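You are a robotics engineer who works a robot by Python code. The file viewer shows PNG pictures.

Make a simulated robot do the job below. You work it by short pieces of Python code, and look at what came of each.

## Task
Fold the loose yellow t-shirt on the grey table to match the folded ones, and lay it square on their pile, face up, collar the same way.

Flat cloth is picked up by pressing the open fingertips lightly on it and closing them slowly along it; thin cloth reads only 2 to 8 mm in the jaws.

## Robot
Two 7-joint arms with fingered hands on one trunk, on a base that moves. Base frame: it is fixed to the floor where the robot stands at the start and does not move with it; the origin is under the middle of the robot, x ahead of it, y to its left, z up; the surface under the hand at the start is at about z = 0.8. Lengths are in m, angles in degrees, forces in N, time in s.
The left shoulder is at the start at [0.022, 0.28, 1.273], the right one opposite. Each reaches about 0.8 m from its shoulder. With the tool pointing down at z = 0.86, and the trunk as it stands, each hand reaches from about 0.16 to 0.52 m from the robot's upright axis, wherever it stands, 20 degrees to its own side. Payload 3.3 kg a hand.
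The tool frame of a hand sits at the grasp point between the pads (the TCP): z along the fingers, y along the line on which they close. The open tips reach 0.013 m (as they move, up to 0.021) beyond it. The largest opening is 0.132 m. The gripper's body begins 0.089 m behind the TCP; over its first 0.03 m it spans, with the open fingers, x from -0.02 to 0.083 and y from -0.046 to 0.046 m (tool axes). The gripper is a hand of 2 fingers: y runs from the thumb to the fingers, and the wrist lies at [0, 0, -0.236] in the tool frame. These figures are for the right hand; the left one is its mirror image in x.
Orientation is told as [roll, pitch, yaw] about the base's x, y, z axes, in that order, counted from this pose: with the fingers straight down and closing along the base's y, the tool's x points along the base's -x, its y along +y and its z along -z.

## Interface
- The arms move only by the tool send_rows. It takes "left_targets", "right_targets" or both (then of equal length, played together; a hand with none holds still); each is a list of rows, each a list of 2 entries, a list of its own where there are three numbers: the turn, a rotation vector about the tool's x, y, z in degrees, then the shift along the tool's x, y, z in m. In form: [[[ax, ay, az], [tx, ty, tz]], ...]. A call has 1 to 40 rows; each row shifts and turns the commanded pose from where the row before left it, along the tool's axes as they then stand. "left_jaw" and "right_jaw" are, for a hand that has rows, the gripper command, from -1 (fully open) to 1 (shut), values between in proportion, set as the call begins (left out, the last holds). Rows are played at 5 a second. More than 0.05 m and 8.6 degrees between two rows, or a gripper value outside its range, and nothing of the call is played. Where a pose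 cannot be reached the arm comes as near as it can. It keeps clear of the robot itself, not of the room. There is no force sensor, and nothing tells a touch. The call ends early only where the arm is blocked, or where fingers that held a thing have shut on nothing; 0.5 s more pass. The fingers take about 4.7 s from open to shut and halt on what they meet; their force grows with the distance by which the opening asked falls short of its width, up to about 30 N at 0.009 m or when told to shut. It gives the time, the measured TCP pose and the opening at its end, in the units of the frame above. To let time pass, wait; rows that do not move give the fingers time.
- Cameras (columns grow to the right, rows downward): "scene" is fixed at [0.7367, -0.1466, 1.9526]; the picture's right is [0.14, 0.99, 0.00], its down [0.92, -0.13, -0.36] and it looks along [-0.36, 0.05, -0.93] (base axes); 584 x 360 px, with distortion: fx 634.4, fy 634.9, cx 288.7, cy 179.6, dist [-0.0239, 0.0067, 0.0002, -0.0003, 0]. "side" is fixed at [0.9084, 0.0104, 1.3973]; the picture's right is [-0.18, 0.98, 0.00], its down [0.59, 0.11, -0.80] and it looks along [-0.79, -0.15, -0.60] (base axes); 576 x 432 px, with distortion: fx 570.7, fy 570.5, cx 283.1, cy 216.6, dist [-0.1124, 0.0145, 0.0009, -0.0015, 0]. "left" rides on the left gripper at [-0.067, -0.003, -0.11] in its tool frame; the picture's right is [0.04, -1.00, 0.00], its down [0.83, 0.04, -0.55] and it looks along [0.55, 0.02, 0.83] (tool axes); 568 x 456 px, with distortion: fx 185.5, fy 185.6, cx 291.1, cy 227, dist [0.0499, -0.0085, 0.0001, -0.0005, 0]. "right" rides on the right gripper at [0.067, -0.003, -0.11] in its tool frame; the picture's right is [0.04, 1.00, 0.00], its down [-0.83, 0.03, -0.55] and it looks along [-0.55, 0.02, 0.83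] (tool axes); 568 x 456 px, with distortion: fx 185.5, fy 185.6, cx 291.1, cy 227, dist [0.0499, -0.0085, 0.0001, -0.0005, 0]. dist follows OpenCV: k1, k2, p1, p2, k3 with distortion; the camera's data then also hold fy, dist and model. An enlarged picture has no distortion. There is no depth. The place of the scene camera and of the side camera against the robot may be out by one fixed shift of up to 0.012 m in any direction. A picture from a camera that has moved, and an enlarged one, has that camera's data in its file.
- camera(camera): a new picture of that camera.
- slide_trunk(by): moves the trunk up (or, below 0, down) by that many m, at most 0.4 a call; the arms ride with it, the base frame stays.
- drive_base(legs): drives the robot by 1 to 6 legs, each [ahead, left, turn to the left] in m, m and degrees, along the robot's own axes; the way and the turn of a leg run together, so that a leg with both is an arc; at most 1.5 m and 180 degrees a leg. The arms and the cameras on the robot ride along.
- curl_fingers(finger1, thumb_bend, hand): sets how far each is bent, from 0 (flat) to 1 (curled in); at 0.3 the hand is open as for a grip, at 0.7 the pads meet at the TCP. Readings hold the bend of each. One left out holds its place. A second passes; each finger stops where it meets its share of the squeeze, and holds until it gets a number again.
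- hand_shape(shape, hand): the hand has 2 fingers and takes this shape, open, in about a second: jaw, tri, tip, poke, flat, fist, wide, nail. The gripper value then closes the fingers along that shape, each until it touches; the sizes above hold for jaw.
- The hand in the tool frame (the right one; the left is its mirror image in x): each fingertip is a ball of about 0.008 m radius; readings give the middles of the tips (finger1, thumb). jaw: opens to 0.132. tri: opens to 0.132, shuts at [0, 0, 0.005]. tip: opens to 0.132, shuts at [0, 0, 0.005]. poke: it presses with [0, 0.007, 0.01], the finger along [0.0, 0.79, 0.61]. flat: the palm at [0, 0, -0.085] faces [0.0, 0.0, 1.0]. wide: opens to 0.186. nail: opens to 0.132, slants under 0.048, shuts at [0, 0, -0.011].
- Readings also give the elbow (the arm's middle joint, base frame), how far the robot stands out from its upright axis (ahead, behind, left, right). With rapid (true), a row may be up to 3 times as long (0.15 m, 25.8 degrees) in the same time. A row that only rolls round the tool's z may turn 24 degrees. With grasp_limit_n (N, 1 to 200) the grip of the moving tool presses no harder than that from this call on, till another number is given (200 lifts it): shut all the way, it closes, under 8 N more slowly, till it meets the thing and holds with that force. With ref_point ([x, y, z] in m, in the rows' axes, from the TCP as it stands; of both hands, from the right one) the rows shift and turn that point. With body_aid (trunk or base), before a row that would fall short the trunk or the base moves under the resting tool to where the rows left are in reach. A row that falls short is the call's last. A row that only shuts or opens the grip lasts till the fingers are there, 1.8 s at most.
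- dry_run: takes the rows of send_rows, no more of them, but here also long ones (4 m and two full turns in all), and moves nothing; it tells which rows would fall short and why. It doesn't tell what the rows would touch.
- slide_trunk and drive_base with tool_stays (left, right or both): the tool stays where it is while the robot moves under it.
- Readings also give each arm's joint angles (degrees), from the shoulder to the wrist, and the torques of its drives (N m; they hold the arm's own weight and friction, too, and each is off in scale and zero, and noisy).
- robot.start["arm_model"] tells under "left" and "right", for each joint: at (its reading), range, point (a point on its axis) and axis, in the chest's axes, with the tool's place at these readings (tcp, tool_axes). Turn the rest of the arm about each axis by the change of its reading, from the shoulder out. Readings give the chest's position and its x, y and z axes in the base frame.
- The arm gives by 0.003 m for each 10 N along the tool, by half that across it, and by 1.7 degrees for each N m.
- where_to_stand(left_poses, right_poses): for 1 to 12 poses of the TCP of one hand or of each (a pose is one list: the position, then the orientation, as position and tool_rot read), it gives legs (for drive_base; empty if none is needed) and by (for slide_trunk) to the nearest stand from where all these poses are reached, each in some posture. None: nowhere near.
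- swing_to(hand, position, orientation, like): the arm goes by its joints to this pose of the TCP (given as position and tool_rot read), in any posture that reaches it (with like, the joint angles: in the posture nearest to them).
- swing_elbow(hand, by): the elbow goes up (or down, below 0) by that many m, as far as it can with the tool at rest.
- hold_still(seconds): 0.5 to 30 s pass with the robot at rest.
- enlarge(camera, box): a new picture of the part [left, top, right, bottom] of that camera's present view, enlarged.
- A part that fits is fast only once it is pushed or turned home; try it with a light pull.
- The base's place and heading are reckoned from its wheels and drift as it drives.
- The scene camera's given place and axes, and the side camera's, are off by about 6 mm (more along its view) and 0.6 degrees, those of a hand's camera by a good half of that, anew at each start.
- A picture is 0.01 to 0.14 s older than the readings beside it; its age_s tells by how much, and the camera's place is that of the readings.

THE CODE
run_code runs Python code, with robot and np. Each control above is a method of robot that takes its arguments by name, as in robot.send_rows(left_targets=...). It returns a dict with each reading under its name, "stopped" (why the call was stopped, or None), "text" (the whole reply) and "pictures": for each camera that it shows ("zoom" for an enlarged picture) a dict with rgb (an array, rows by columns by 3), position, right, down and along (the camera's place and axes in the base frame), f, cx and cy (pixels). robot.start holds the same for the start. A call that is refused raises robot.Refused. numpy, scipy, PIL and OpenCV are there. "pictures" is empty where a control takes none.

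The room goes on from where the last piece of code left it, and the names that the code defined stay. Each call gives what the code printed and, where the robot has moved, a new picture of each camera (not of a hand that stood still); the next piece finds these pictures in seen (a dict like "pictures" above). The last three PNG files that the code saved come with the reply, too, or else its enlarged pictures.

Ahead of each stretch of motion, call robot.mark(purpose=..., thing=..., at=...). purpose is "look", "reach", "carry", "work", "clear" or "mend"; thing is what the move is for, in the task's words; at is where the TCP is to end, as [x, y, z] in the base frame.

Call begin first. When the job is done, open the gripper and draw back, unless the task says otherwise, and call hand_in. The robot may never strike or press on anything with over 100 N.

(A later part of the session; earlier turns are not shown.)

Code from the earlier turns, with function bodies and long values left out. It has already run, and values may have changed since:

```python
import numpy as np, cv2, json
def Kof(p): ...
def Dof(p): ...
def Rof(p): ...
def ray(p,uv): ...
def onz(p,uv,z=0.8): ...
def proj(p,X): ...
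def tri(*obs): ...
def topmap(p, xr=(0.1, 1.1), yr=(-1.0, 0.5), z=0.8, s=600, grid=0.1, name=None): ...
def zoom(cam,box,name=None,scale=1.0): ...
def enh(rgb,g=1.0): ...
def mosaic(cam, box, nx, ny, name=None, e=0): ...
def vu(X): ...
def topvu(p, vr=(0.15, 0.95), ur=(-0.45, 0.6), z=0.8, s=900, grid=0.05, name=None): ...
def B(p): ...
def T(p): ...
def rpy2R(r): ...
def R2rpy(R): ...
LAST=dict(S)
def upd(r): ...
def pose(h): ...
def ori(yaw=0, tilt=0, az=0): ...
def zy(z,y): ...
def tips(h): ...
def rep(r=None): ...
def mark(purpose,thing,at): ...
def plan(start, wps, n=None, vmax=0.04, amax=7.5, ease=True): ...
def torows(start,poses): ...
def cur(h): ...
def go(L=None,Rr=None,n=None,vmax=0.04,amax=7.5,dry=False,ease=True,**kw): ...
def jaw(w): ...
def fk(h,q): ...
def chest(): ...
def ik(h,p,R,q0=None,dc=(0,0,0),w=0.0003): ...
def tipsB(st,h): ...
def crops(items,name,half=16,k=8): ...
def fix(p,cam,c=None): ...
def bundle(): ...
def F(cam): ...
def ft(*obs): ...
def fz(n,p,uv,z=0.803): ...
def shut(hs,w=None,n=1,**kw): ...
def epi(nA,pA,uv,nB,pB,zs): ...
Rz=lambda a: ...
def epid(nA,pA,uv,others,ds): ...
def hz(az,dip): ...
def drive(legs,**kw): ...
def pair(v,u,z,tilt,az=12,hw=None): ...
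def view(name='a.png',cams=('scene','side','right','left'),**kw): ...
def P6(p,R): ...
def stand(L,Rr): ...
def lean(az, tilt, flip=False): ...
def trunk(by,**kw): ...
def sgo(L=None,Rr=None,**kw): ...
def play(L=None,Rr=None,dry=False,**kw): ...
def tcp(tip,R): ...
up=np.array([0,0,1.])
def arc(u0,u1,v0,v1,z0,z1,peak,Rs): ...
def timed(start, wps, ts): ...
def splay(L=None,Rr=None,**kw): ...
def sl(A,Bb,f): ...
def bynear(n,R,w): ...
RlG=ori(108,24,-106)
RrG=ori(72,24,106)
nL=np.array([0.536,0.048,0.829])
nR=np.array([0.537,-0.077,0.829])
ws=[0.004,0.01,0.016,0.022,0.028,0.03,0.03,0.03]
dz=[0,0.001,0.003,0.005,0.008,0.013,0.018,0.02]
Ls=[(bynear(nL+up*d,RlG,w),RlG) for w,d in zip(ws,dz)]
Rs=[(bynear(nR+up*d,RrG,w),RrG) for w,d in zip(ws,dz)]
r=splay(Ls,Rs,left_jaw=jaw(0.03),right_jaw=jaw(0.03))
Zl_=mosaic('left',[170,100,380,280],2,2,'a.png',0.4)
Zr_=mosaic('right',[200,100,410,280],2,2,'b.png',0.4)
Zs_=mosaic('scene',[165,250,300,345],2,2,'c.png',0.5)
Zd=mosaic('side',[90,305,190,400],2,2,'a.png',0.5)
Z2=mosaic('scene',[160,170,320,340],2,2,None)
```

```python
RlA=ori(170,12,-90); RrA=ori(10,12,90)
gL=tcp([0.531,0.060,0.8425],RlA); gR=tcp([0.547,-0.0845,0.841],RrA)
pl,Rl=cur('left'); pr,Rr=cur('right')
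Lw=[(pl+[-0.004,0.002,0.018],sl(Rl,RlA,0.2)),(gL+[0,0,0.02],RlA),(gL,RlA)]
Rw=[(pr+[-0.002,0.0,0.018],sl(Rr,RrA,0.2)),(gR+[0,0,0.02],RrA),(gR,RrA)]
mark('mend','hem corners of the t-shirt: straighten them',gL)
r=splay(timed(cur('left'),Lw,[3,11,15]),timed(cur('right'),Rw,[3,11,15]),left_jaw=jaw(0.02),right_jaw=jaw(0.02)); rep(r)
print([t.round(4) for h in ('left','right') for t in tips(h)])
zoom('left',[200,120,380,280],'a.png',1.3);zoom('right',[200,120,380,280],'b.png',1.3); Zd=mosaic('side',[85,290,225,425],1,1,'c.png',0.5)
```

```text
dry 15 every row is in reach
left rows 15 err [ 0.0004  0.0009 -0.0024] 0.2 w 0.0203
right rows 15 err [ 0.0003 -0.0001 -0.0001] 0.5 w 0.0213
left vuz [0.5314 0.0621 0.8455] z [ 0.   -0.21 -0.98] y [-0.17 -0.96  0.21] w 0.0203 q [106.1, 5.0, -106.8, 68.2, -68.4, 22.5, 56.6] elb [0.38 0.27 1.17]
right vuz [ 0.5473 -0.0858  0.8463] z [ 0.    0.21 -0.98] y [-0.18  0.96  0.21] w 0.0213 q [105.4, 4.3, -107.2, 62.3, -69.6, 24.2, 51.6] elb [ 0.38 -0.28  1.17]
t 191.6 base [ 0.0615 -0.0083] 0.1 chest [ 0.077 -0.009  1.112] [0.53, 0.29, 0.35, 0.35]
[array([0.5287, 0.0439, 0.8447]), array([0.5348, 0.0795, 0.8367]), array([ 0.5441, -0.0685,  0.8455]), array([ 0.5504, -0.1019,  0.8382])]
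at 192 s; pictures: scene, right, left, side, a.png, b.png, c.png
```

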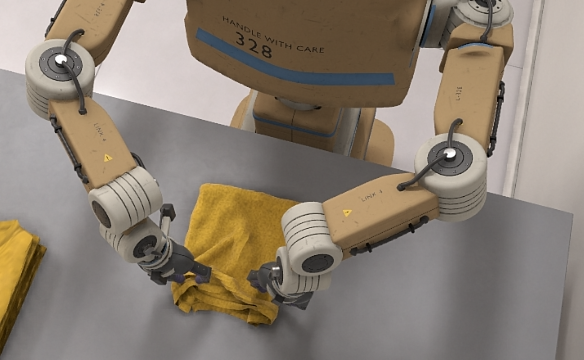

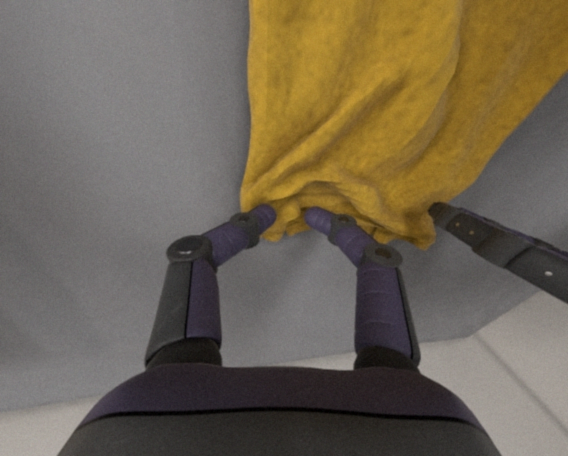

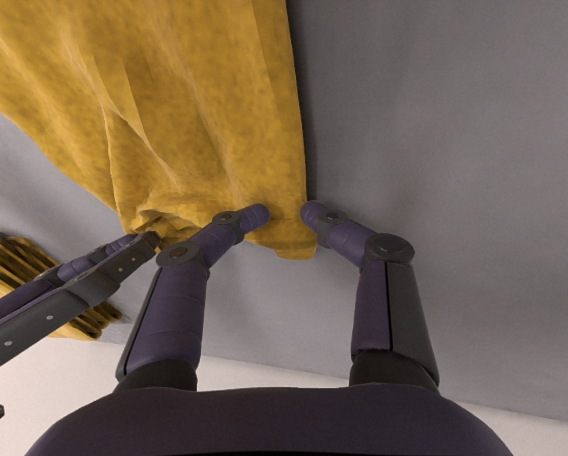

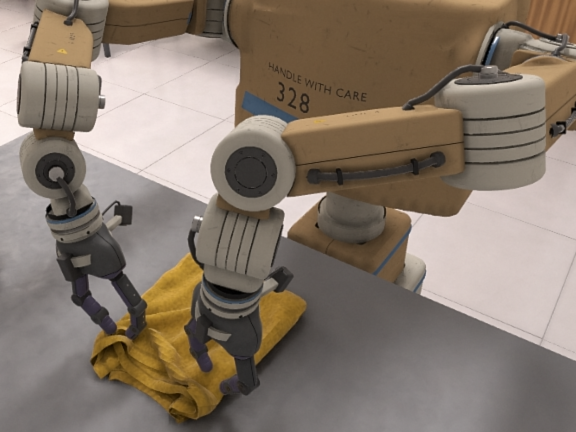

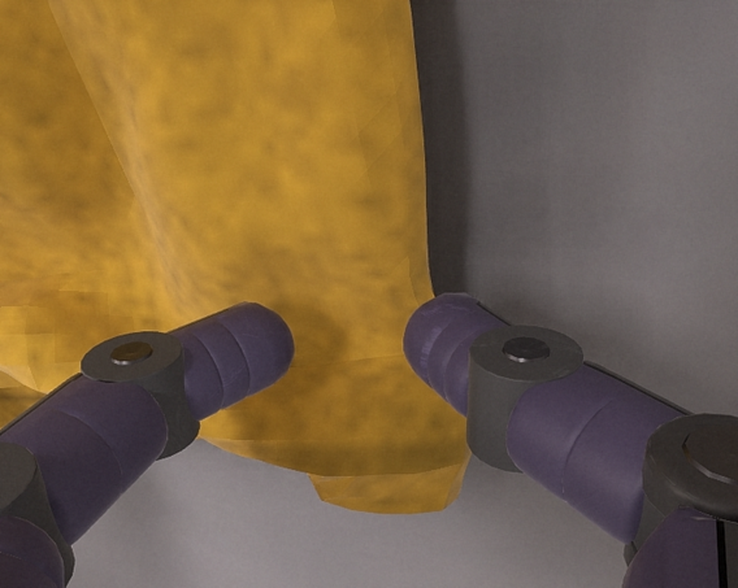

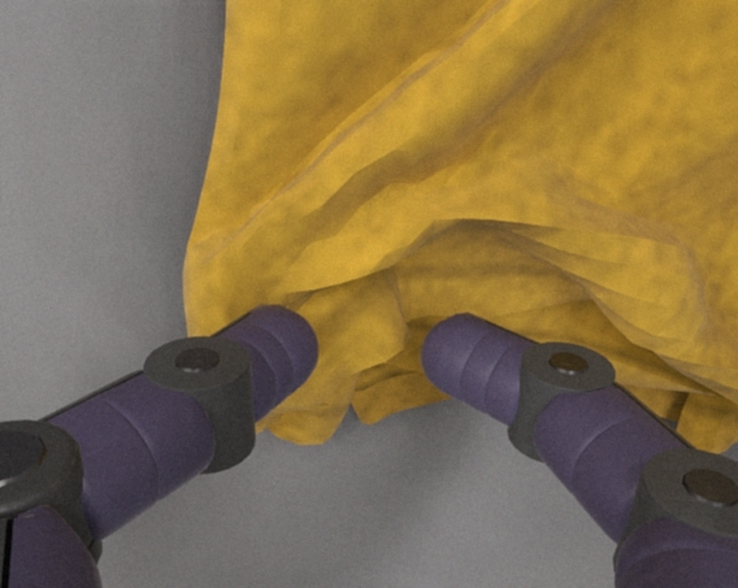

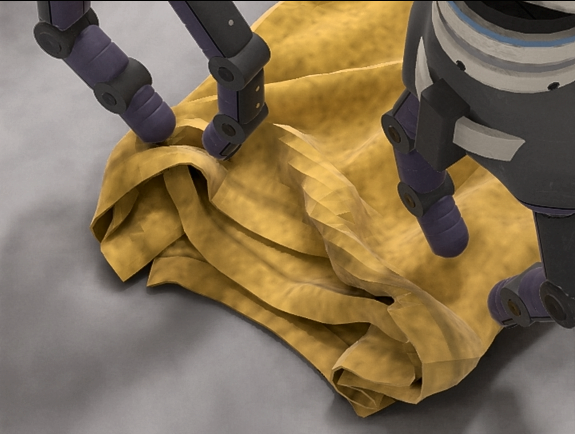

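```python
Zd=mosaic('side',[85,315,235,428],2,2,'a.png',0.5)
Zs_=mosaic('scene',[165,255,300,345],2,2,'b.png',0.5)
topvu([fix(Zs_,'scene')],vr=(0.48,0.63),ur=(-0.14,0.11),z=0.818,s=4000,grid=0.025,name='c.png')
```

```text
at 192 s; pictures: a.png, b.png, c.png
```

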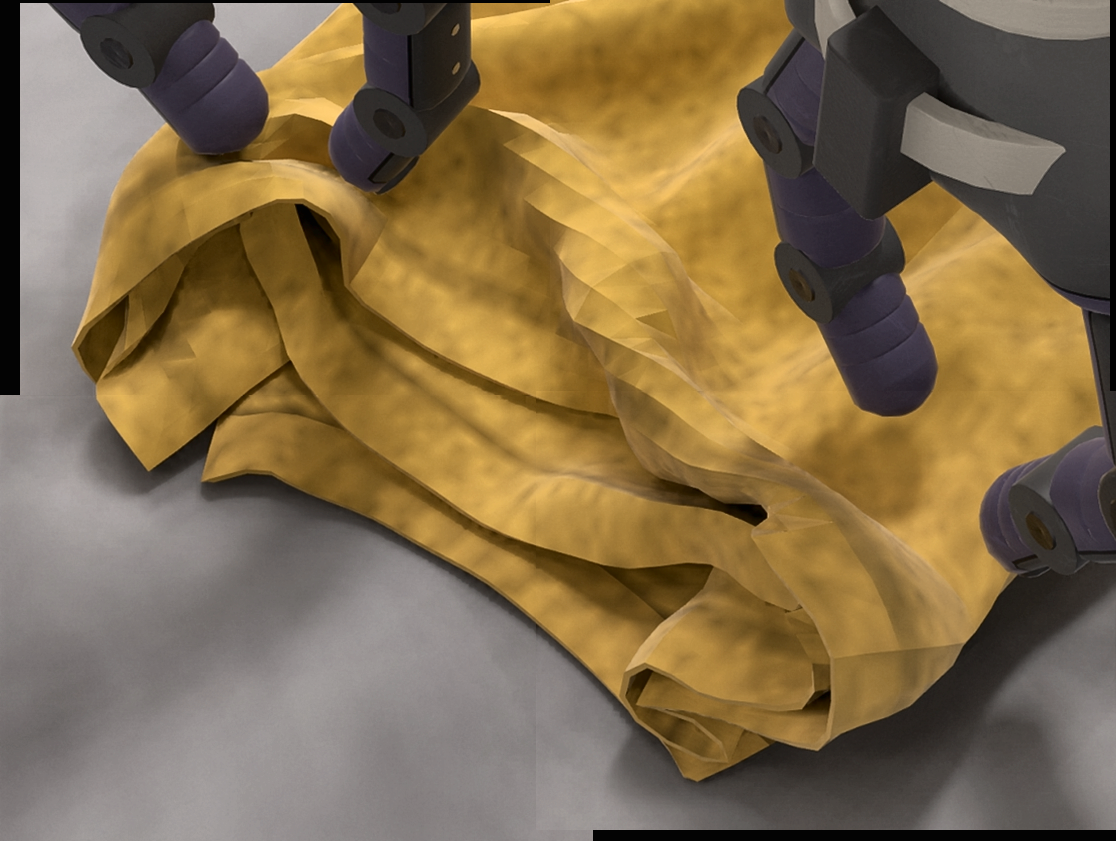

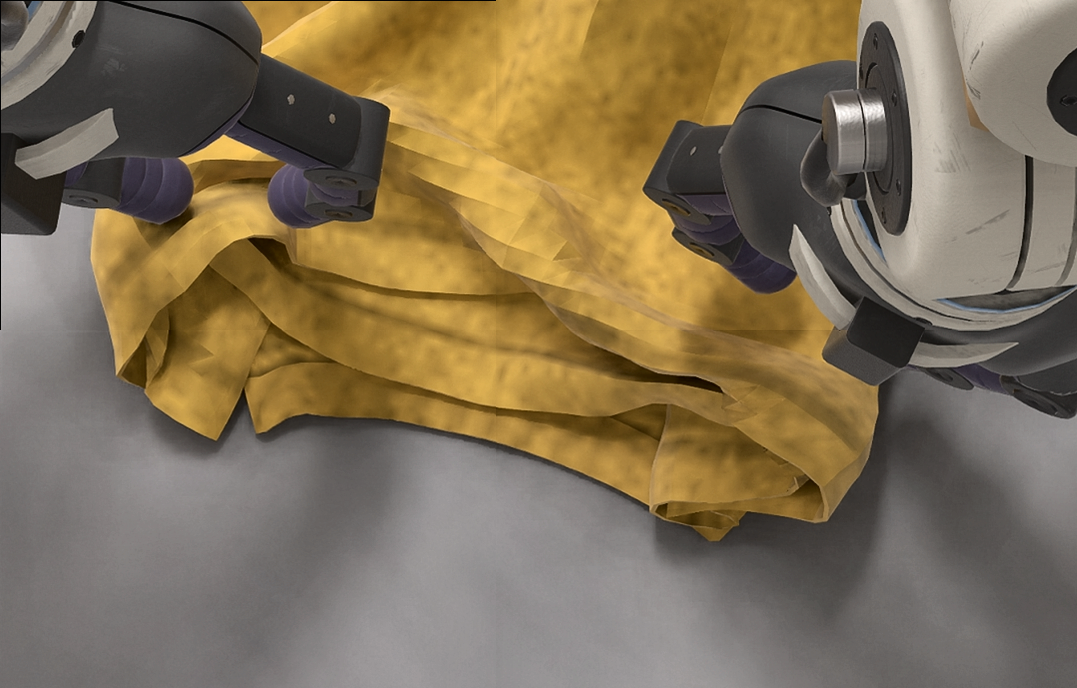

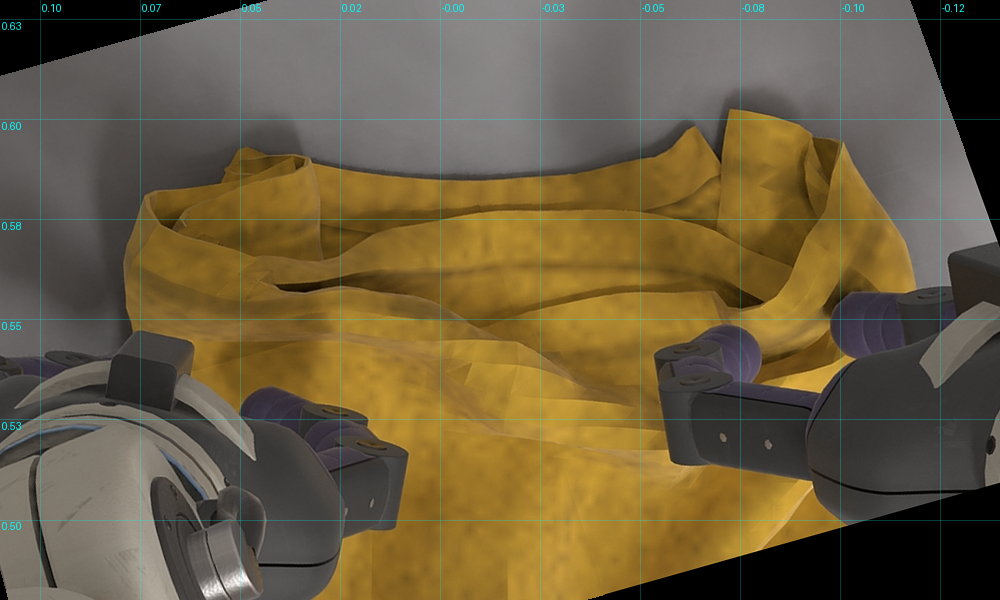

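```python
for h in ['left','right']: print(h,cur(h),tips(h))
```

```text
left (array([0.531     , 0.06114351, 0.84787981]), array([[ 9.84807753e-01, -1.73648178e-01,  1.38777878e-17],
       [-1.69853548e-01, -9.63287341e-01, -2.07911691e-01],
       [ 3.61034862e-02,  2.04753045e-01, -9.78147601e-01]])) [array([0.5287332 , 0.04388338, 0.84468602]), array([0.53480492, 0.07949187, 0.83665547])]
right (array([ 0.547     , -0.08564351,  0.84637981]), array([[-9.84807753e-01, -1.73648178e-01,  1.38777878e-17],
       [-1.69853548e-01,  9.63287341e-01,  2.07911691e-01],
       [-3.61034862e-02,  2.04753045e-01, -9.78147601e-01]])) [array([ 0.54405493, -0.06851571,  0.84545585]), array([ 0.55042121, -0.10194417,  0.83817171])]
at 192 s; pictures: none, as the robot has not moved
```

```python
from PIL import Image
P={c:robot.camera(camera=c)['pictures'][c] for c in ['scene','side','left','right']}
ims=[Image.fromarray(P[c]['rgb'].astype(np.uint8)) for c in P]
W=Image.new('RGB',(1170,900))
W.paste(ims[0],(0,0));W.paste(ims[1],(590,0));W.paste(ims[2],(0,440));W.paste(ims[3],(590,440))
W.save('all.png')
```

```text
at 192 s; pictures: all.png
```

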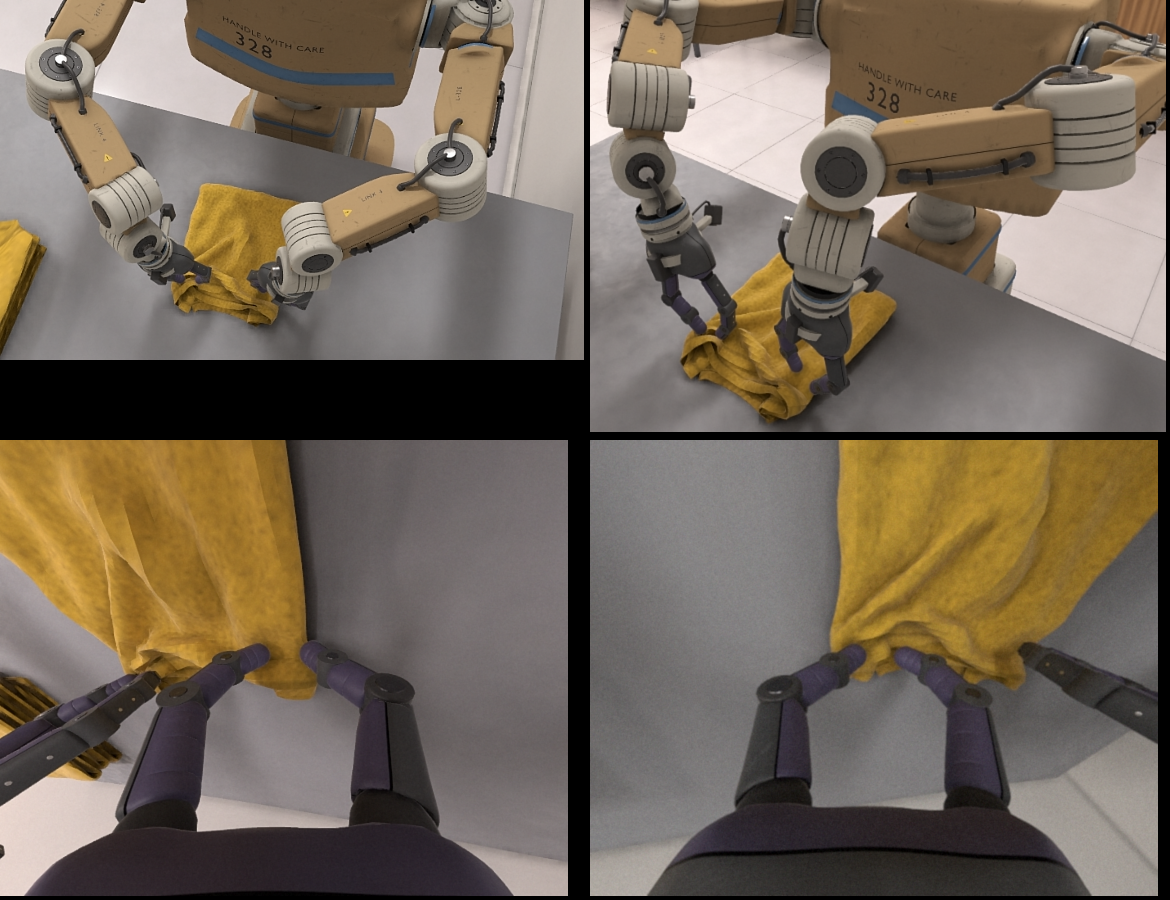

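```python
a=mosaic('side',[70,240,330,430],2,2,'s.png')
b=mosaic('scene',[150,170,330,340],2,2,'c.png')
```

```text
at 192 s; pictures: s.png, c.png
```

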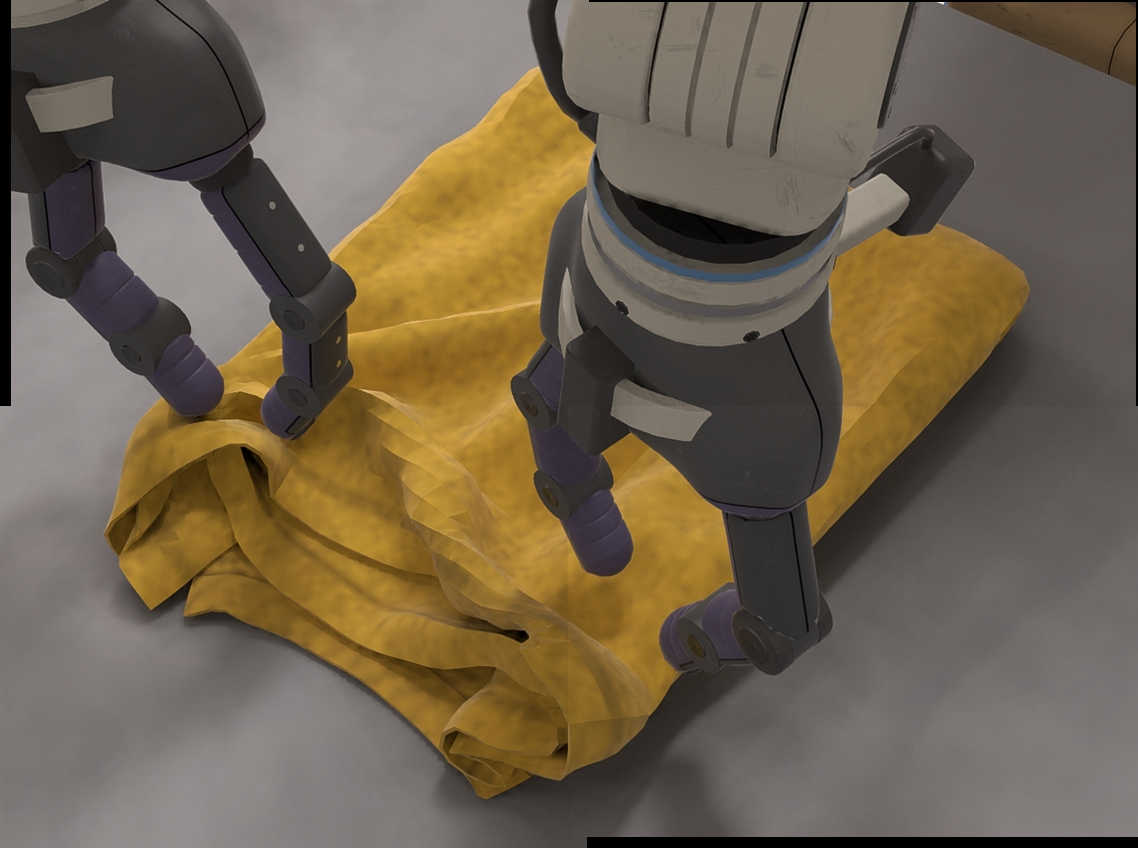

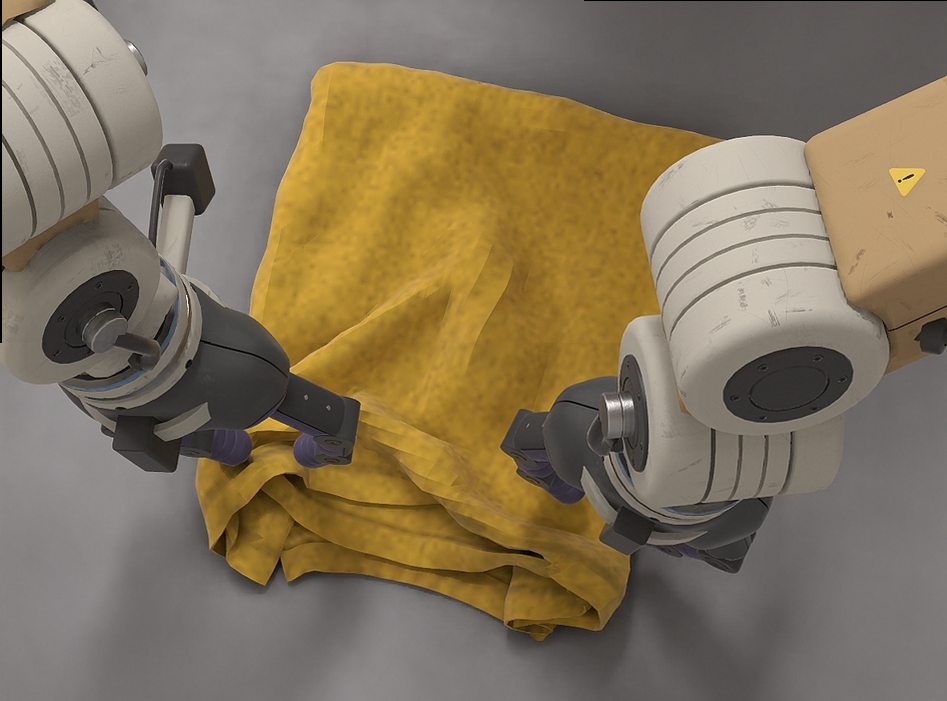

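```python
z1=zoom('side',[85,322,175,392],'z1.png')
z2=zoom('side',[150,360,240,428],'z2.png')
z3=zoom('scene',[178,255,288,335],'z3.png')
print(z1['rgb'].shape,z3['rgb'].shape)
```

```text
(435, 576, 3) (359, 584, 3)
at 192 s; pictures: z1.png, z2.png, z3.png
```

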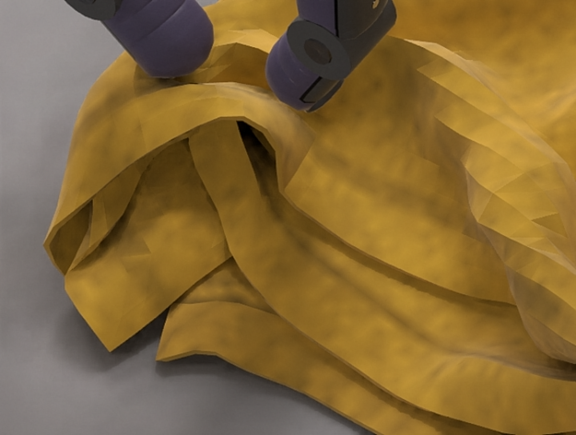

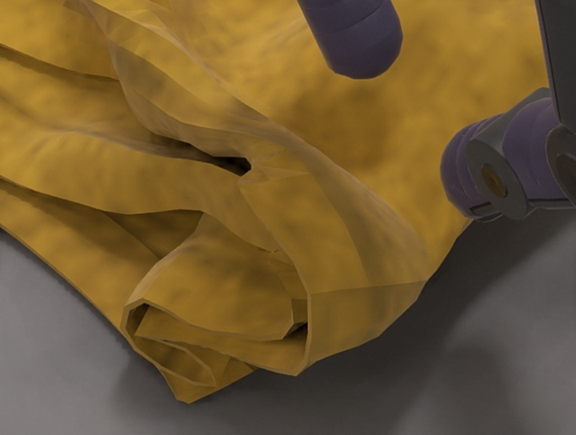

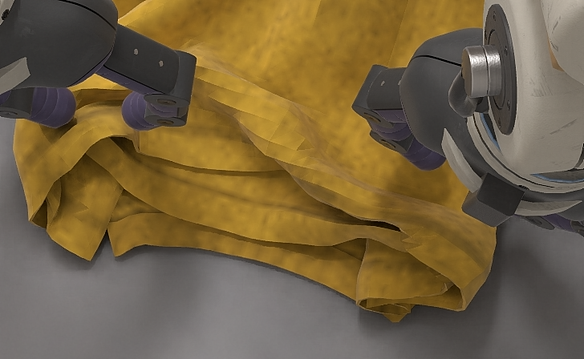

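```python
for nm,o in {
 'R flap end inner':(('side',z1,(110,350)),('scene',z3,(92,261))),
 'R flap end outer':(('side',z1,(65,279)),('scene',z3,(47,232))),
 'R hem side fold':(('side',z1,(44,243)),('scene',z3,(29,220))),
 'R collar tip':(('side',z1,(157,360)),('scene',z3,(114,257))),
 'R arch top':(('side',z1,(238,117)),('scene',z3,(112,138))),
 'R back hem arch':(('side',z1,(190,140)),('scene',z3,(87,153))),
 'R top hem corner':(('side',z1,(284,192)),('scene',z3,(133,156))),
 'L collar tip':(('side',z2,(188,402)),('scene',z3,(399,323))),
 'L flap roll':(('side',z2,(128,305)),('scene',z3,(360,300))),
 'L hem corner':(('side',z2,(298,375)),('scene',z3,(463,311))),
 'L hem top':(('side',z2,(310,293)),('scene',z3,(460,290))),
 'L ridge end':(('side',z2,(250,168)),('scene',z3,(402,229))),
 }.items():
    print(nm,ft(*o))
l1=zoom('left',[220,150,360,270],'l1.png',1.5)
r1=zoom('right',[215,150,355,270],'r1.png',1.5)
```

```text
R flap end inner (array([ 0.6012, -0.0734,  0.8079]), [0.0003, 0.0003])
R flap end outer (array([ 0.5954, -0.0937,  0.8102]), [0.0005, 0.0005])
R hem side fold (array([ 0.5935, -0.1011,  0.8148]), [0.0004, 0.0004])
R collar tip (array([ 0.5966, -0.0659,  0.8048]), [0.0008, 0.0008])
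R arch top (array([ 0.5572, -0.0757,  0.8368]), [0.0004, 0.0004])
R back hem arch (array([ 0.5644, -0.0845,  0.8305]), [0.0005, 0.0005])
R top hem corner (array([ 0.5573, -0.0687,  0.8166]), [0.0019, 0.0019])
L collar tip (array([0.5912, 0.05  , 0.8063]), [0.0002, 0.0002])
L flap roll (array([0.5886, 0.0342, 0.8206]), [0.0004, 0.0004])
L hem corner (array([0.5832, 0.0737, 0.8257]), [0.0005, 0.0005])
L hem top (array([0.5772, 0.0721, 0.8419]), [0.0005, 0.0005])
L ridge end (array([0.5611, 0.0434, 0.8391]), [0.0002, 0.0002])
at 192 s; pictures: l1.png, r1.png
```

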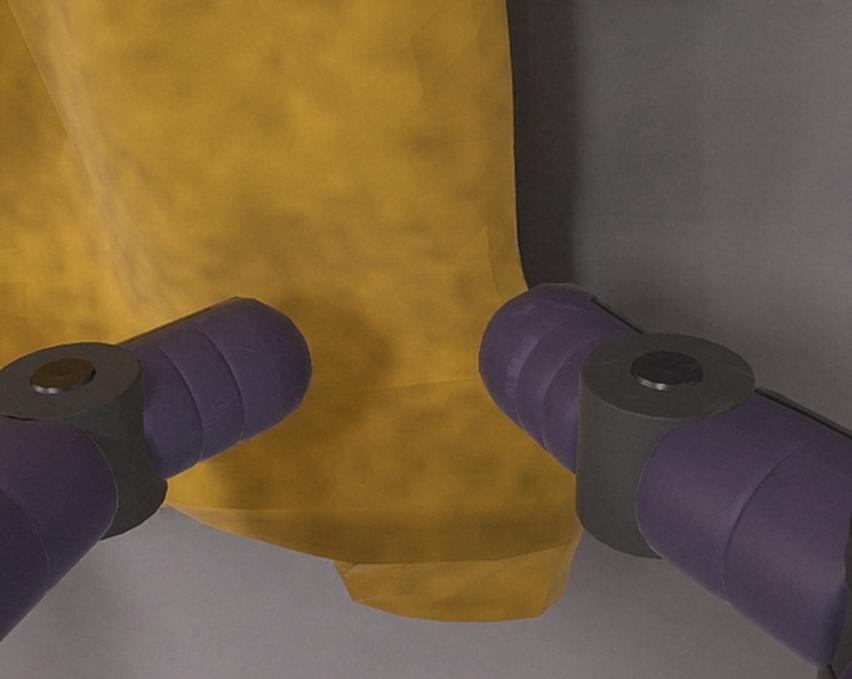

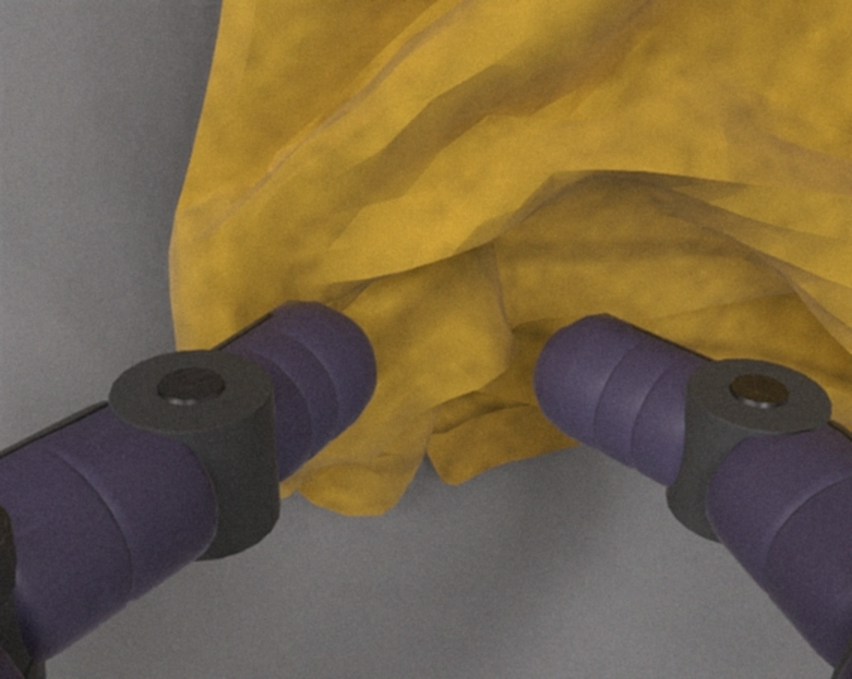

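```python
print(LAST['left_fingertips'],LAST['right_fingertips'],LAST['left_gripper_width'])
RL=ori(106,31,-114); RR=ori(78,31,118)
print(RL.round(2),RR.round(2))
def byfar(f,R,w,tz=0.0055): return np.array(f,float)+R[:,1]*(w/2+0.008)-tz*R[:,2]
w0=0.052
pL=byfar([0.600,0.057,0.808],RL,w0,0.01); pR=byfar([0.594,-0.065,0.808],RR,w0,0.01)
print(pL,pR,'near',np.array([0.600,0.057,0.808])+RL[:,1]*(w0+0.016),np.array([0.594,-0.065,0.808])+RR[:,1]*(w0+0.016))
Z=np.array([0,0,1.])
aL,aR=cur('left'),cur('right')
L=[(aL[0]+0.03*Z,sl(aL[1],RL,0.2)),(pL+0.05*Z,RL),(pL,RL)]
Rr=[(aR[0]+0.03*Z,sl(aR[1],RR,0.2)),(pR+0.05*Z,RR),(pR,RR)]
r=go(L=L,Rr=Rr,dry=True)
print(ik('left',pL,RL)); print(ik('right',pR,RR))
```

```text
[[0.0004, 0.0178, 0.0046], [0.0, -0.0192, 0.005]] [[0.0002, 0.017, 0.0045], [0.0001, -0.0178, 0.0045]] 0.0203
[[ 0.32 -0.92 -0.21]
 [-0.86 -0.19 -0.47]
 [ 0.39  0.33 -0.86]] [[-0.26 -0.94 -0.24]
 [-0.88  0.13  0.45]
 [-0.39  0.33 -0.86]]
[0.57068161 0.05518514 0.82782772] [ 0.56462643 -0.06523471  0.82782772] near [0.53717352 0.04396006 0.83051209] [ 0.53041695 -0.05637438  0.83051209]
dry 13 every row is in reach
(array([ 100.,   -3., -142.,   37.,  -22.,   69.,    7.]), 0.0001, 0.0, array([0.38, 0.24, 1.12]))
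(array([ 100.,   -4., -142.,   35.,  -22.,   71.,    4.]), 0.0001, 0.0, array([ 0.38, -0.25,  1.12]))
at 192 s; pictures: scene, side
```

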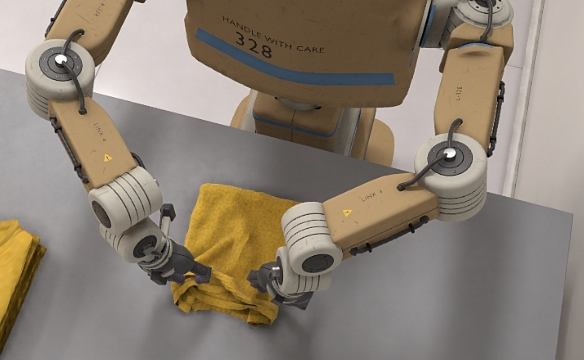

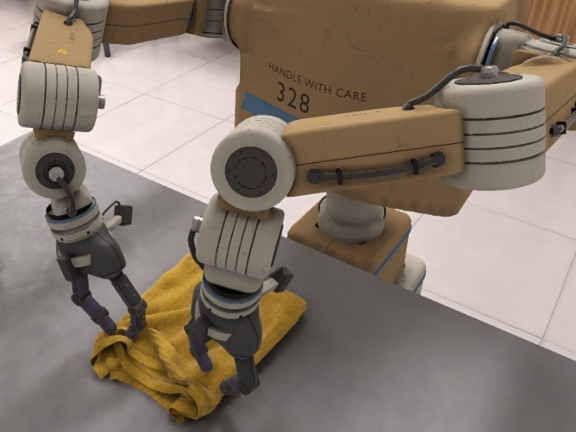

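```python
mark('reach','yellow t-shirt',pL)
L=[(aL[0]+0.028*Z,sl(aL[1],RL,0.2)),(pL+0.035*Z,RL)]
Rr=[(aR[0]+0.028*Z,sl(aR[1],RR,0.2)),(pR+0.035*Z,RR)]
r=sgo(L=L,Rr=Rr,left_jaw=jaw(w0),right_jaw=jaw(w0))
print(LAST['left_fingertips'],LAST['right_fingertips'])
print(tips('left'),tips('right'))
a=mosaic('side',[70,290,290,430],2,2,'s.png')
l1=zoom('left',[190,110,390,300],'l1.png',1.5)
r1=zoom('right',[190,110,390,300],'r1.png',1.5)
```

```text
dry 12 every row is in reach
left rows 12 err [ 0.0015  0.0012 -0.0015] 0.3 w 0.0519
right rows 12 err [ 0.0013 -0.0004 -0.0002] 0.5 w 0.0521
[[0.0, 0.034, 0.0048], [0.0002, -0.0352, 0.0051]] [[-0.0007, 0.0334, 0.0044], [0.0004, -0.0341, 0.0043]]
[array([0.53972379, 0.04776568, 0.86853046]), array([0.60365582, 0.06045656, 0.84528379])] [array([ 0.53371436, -0.05888975,  0.87003204]), array([ 0.59671772, -0.06812894,  0.84761142])]
at 195 s; pictures: scene, right, left, side, s.png, l1.png, r1.png
```

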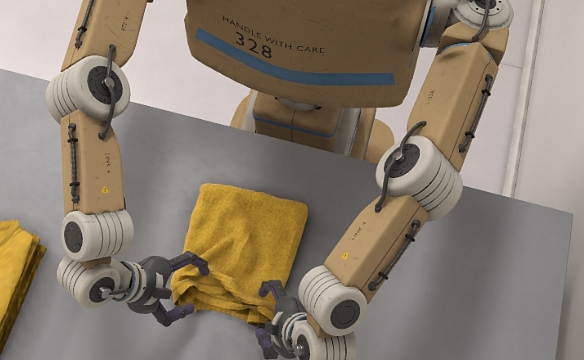

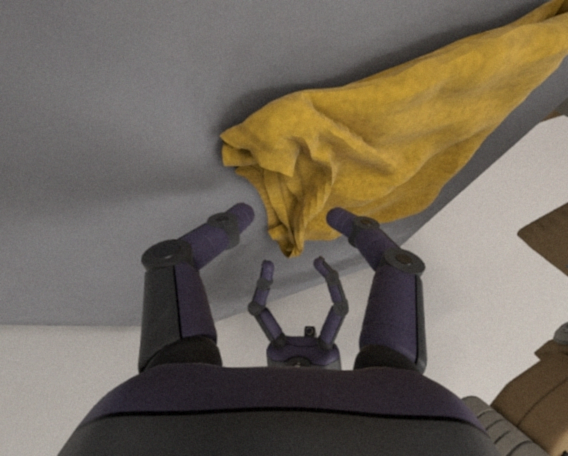

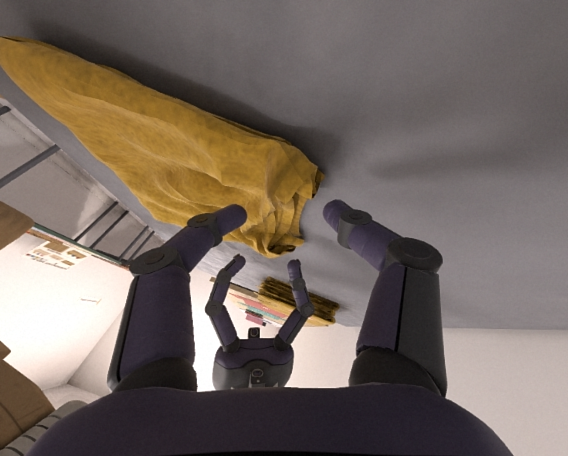

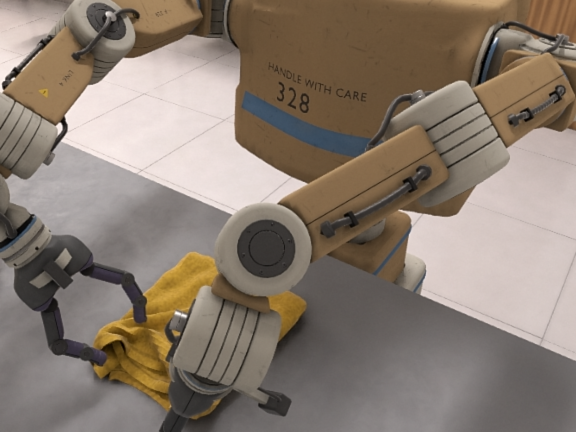

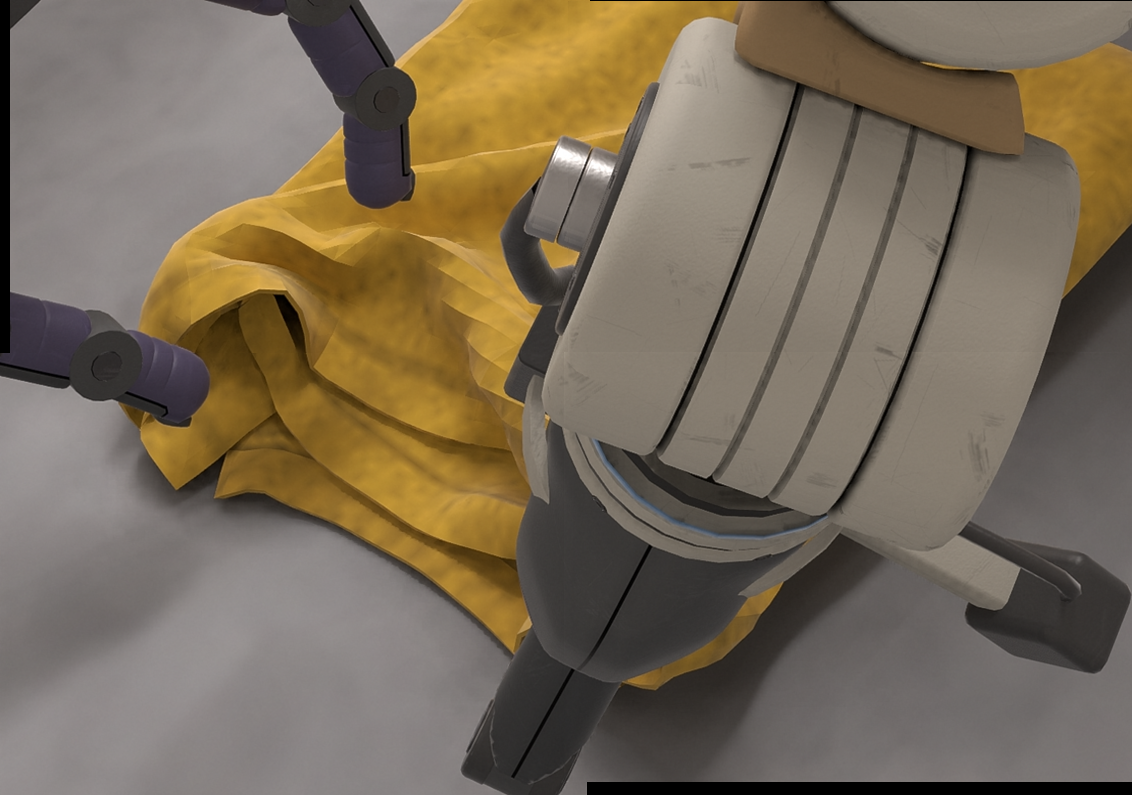

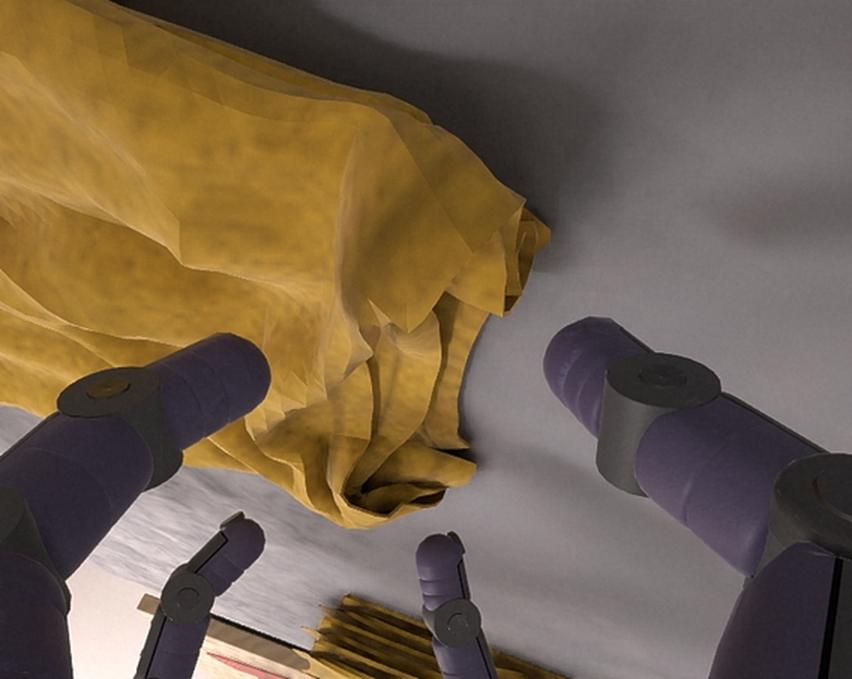

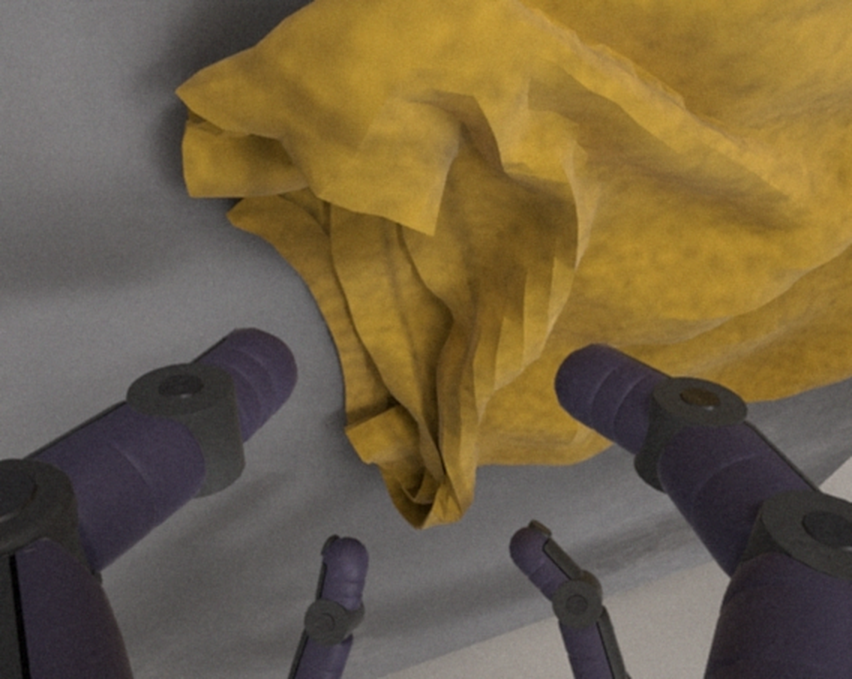

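```python
FL=np.array([0.598,0.055,0.8075]); FR=np.array([0.5915,-0.066,0.8075])
pL=byfar(FL,RL,w0,0.005); pR=byfar(FR,RR,w0,0.005)
r=sgo(L=[(pL+0.012*Z+np.array([0.002,0,0]),RL),(pL,RL)],Rr=[(pR+0.012*Z+np.array([0.001,0,0]),RR),(pR,RR)],n=5)
print(tips('left'),tips('right'))
def look2(box=(200,130,380,280),sc=1.5):
    global l1,r1
    l1=zoom('left',box,'l1.png',sc); r1=zoom('right',box,'r1.png',sc)
a=mosaic('side',[70,320,200,420],1,1,'s.png')
look2()
```

```text
dry 5 every row is in reach
left rows 5 err [0.0037 0.0011 0.0022] 0.9 w 0.0512
right rows 5 err [0.0021 0.     0.0018] 0.7 w 0.0517
[array([0.53882932, 0.04331771, 0.83192724]), array([0.60064531, 0.05543317, 0.81029811])] [array([ 0.53076216, -0.05717655,  0.83201803]), array([ 0.59234977, -0.06646376,  0.81044899])]
at 196 s; pictures: scene, right, left, side, s.png, l1.png, r1.png
```

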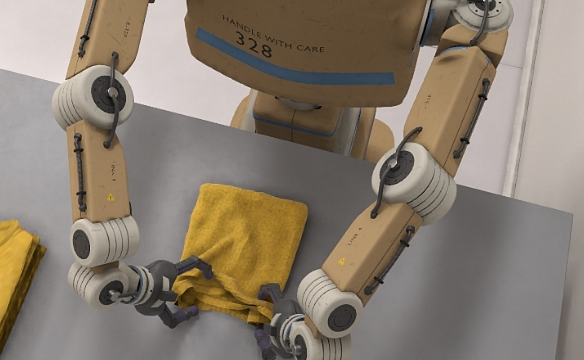

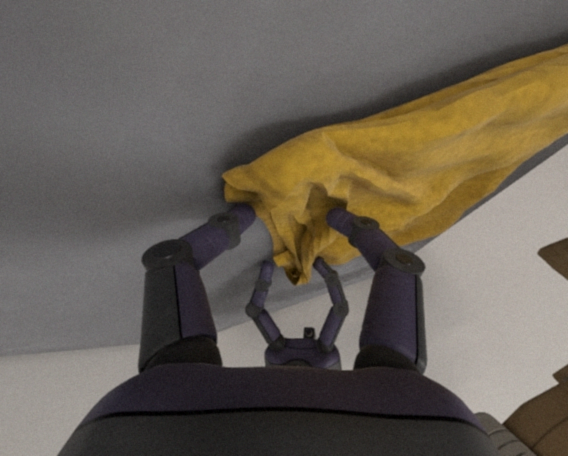

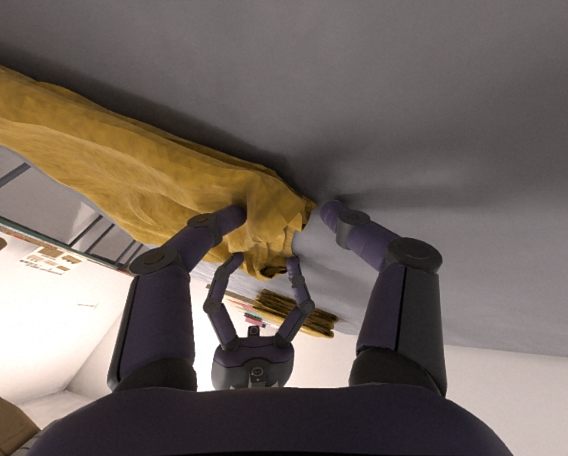

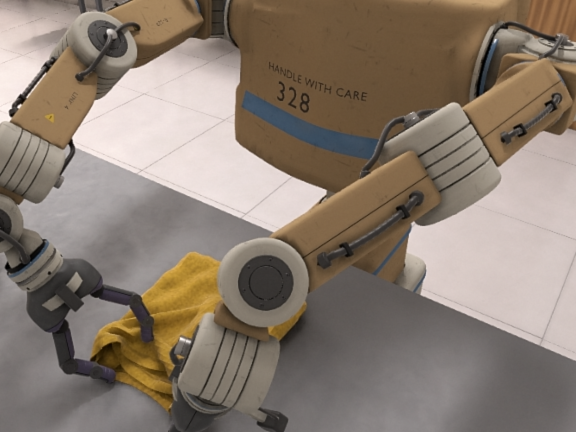

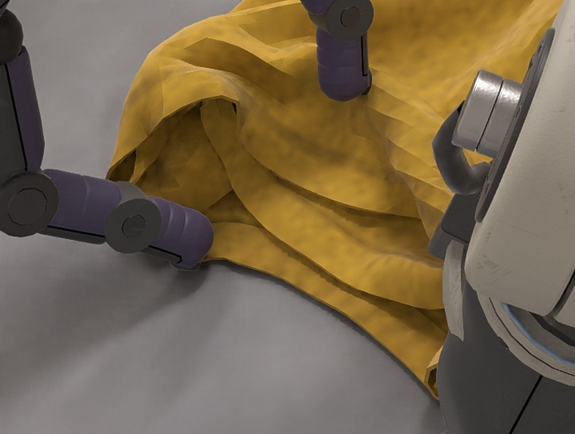

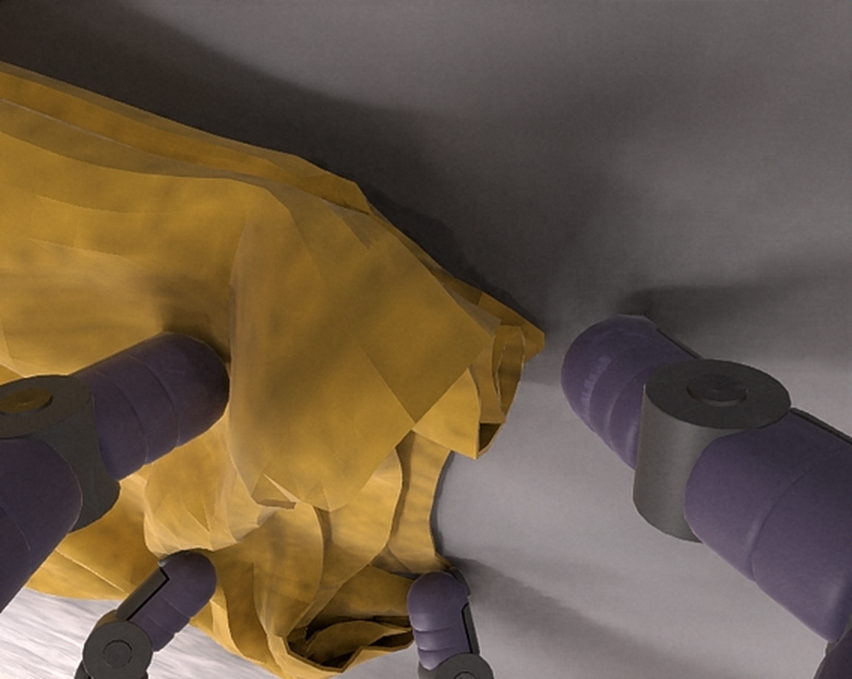

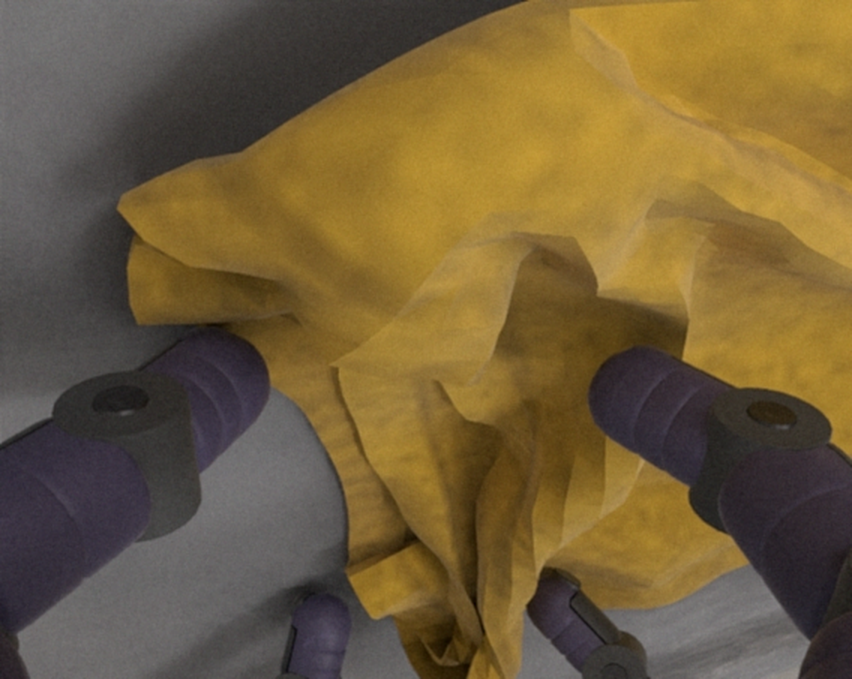

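```python
mark('reach','yellow t-shirt',[0.545,0.047,0.815])
w1=0.030
FL1=FL+np.array([-0.0205,-0.004,0]); FR1=FR+np.array([-0.0205,-0.004,0])
pL1=byfar(FL1,RL,w1,0.005); pR1=byfar(FR1,RR,w1,0.005)
r=sgo(L=[(pL1,RL)],Rr=[(pR1,RR)],n=4,ease=False,left_jaw=jaw(w1),right_jaw=jaw(w1),grasp_limit_n=20)
print(tips('left'),tips('right'))
a=mosaic('side',[70,320,200,420],1,1,'s.png')
look2()
```

```text
dry 4 every row is in reach
left rows 4 err [0.0015 0.0014 0.0002] 0.3 w 0.0175
right rows 4 err [0.0009 0.0004 0.0003] 0.4 w 0.0168
[array([0.54748713, 0.04637392, 0.82119997]), array([0.57166851, 0.05093348, 0.81249302])] [array([ 0.53943071, -0.06586111,  0.82116802]), array([ 0.56358144, -0.06989827,  0.81267958])]
at 198 s; pictures: scene, right, left, side, s.png, l1.png, r1.png
```

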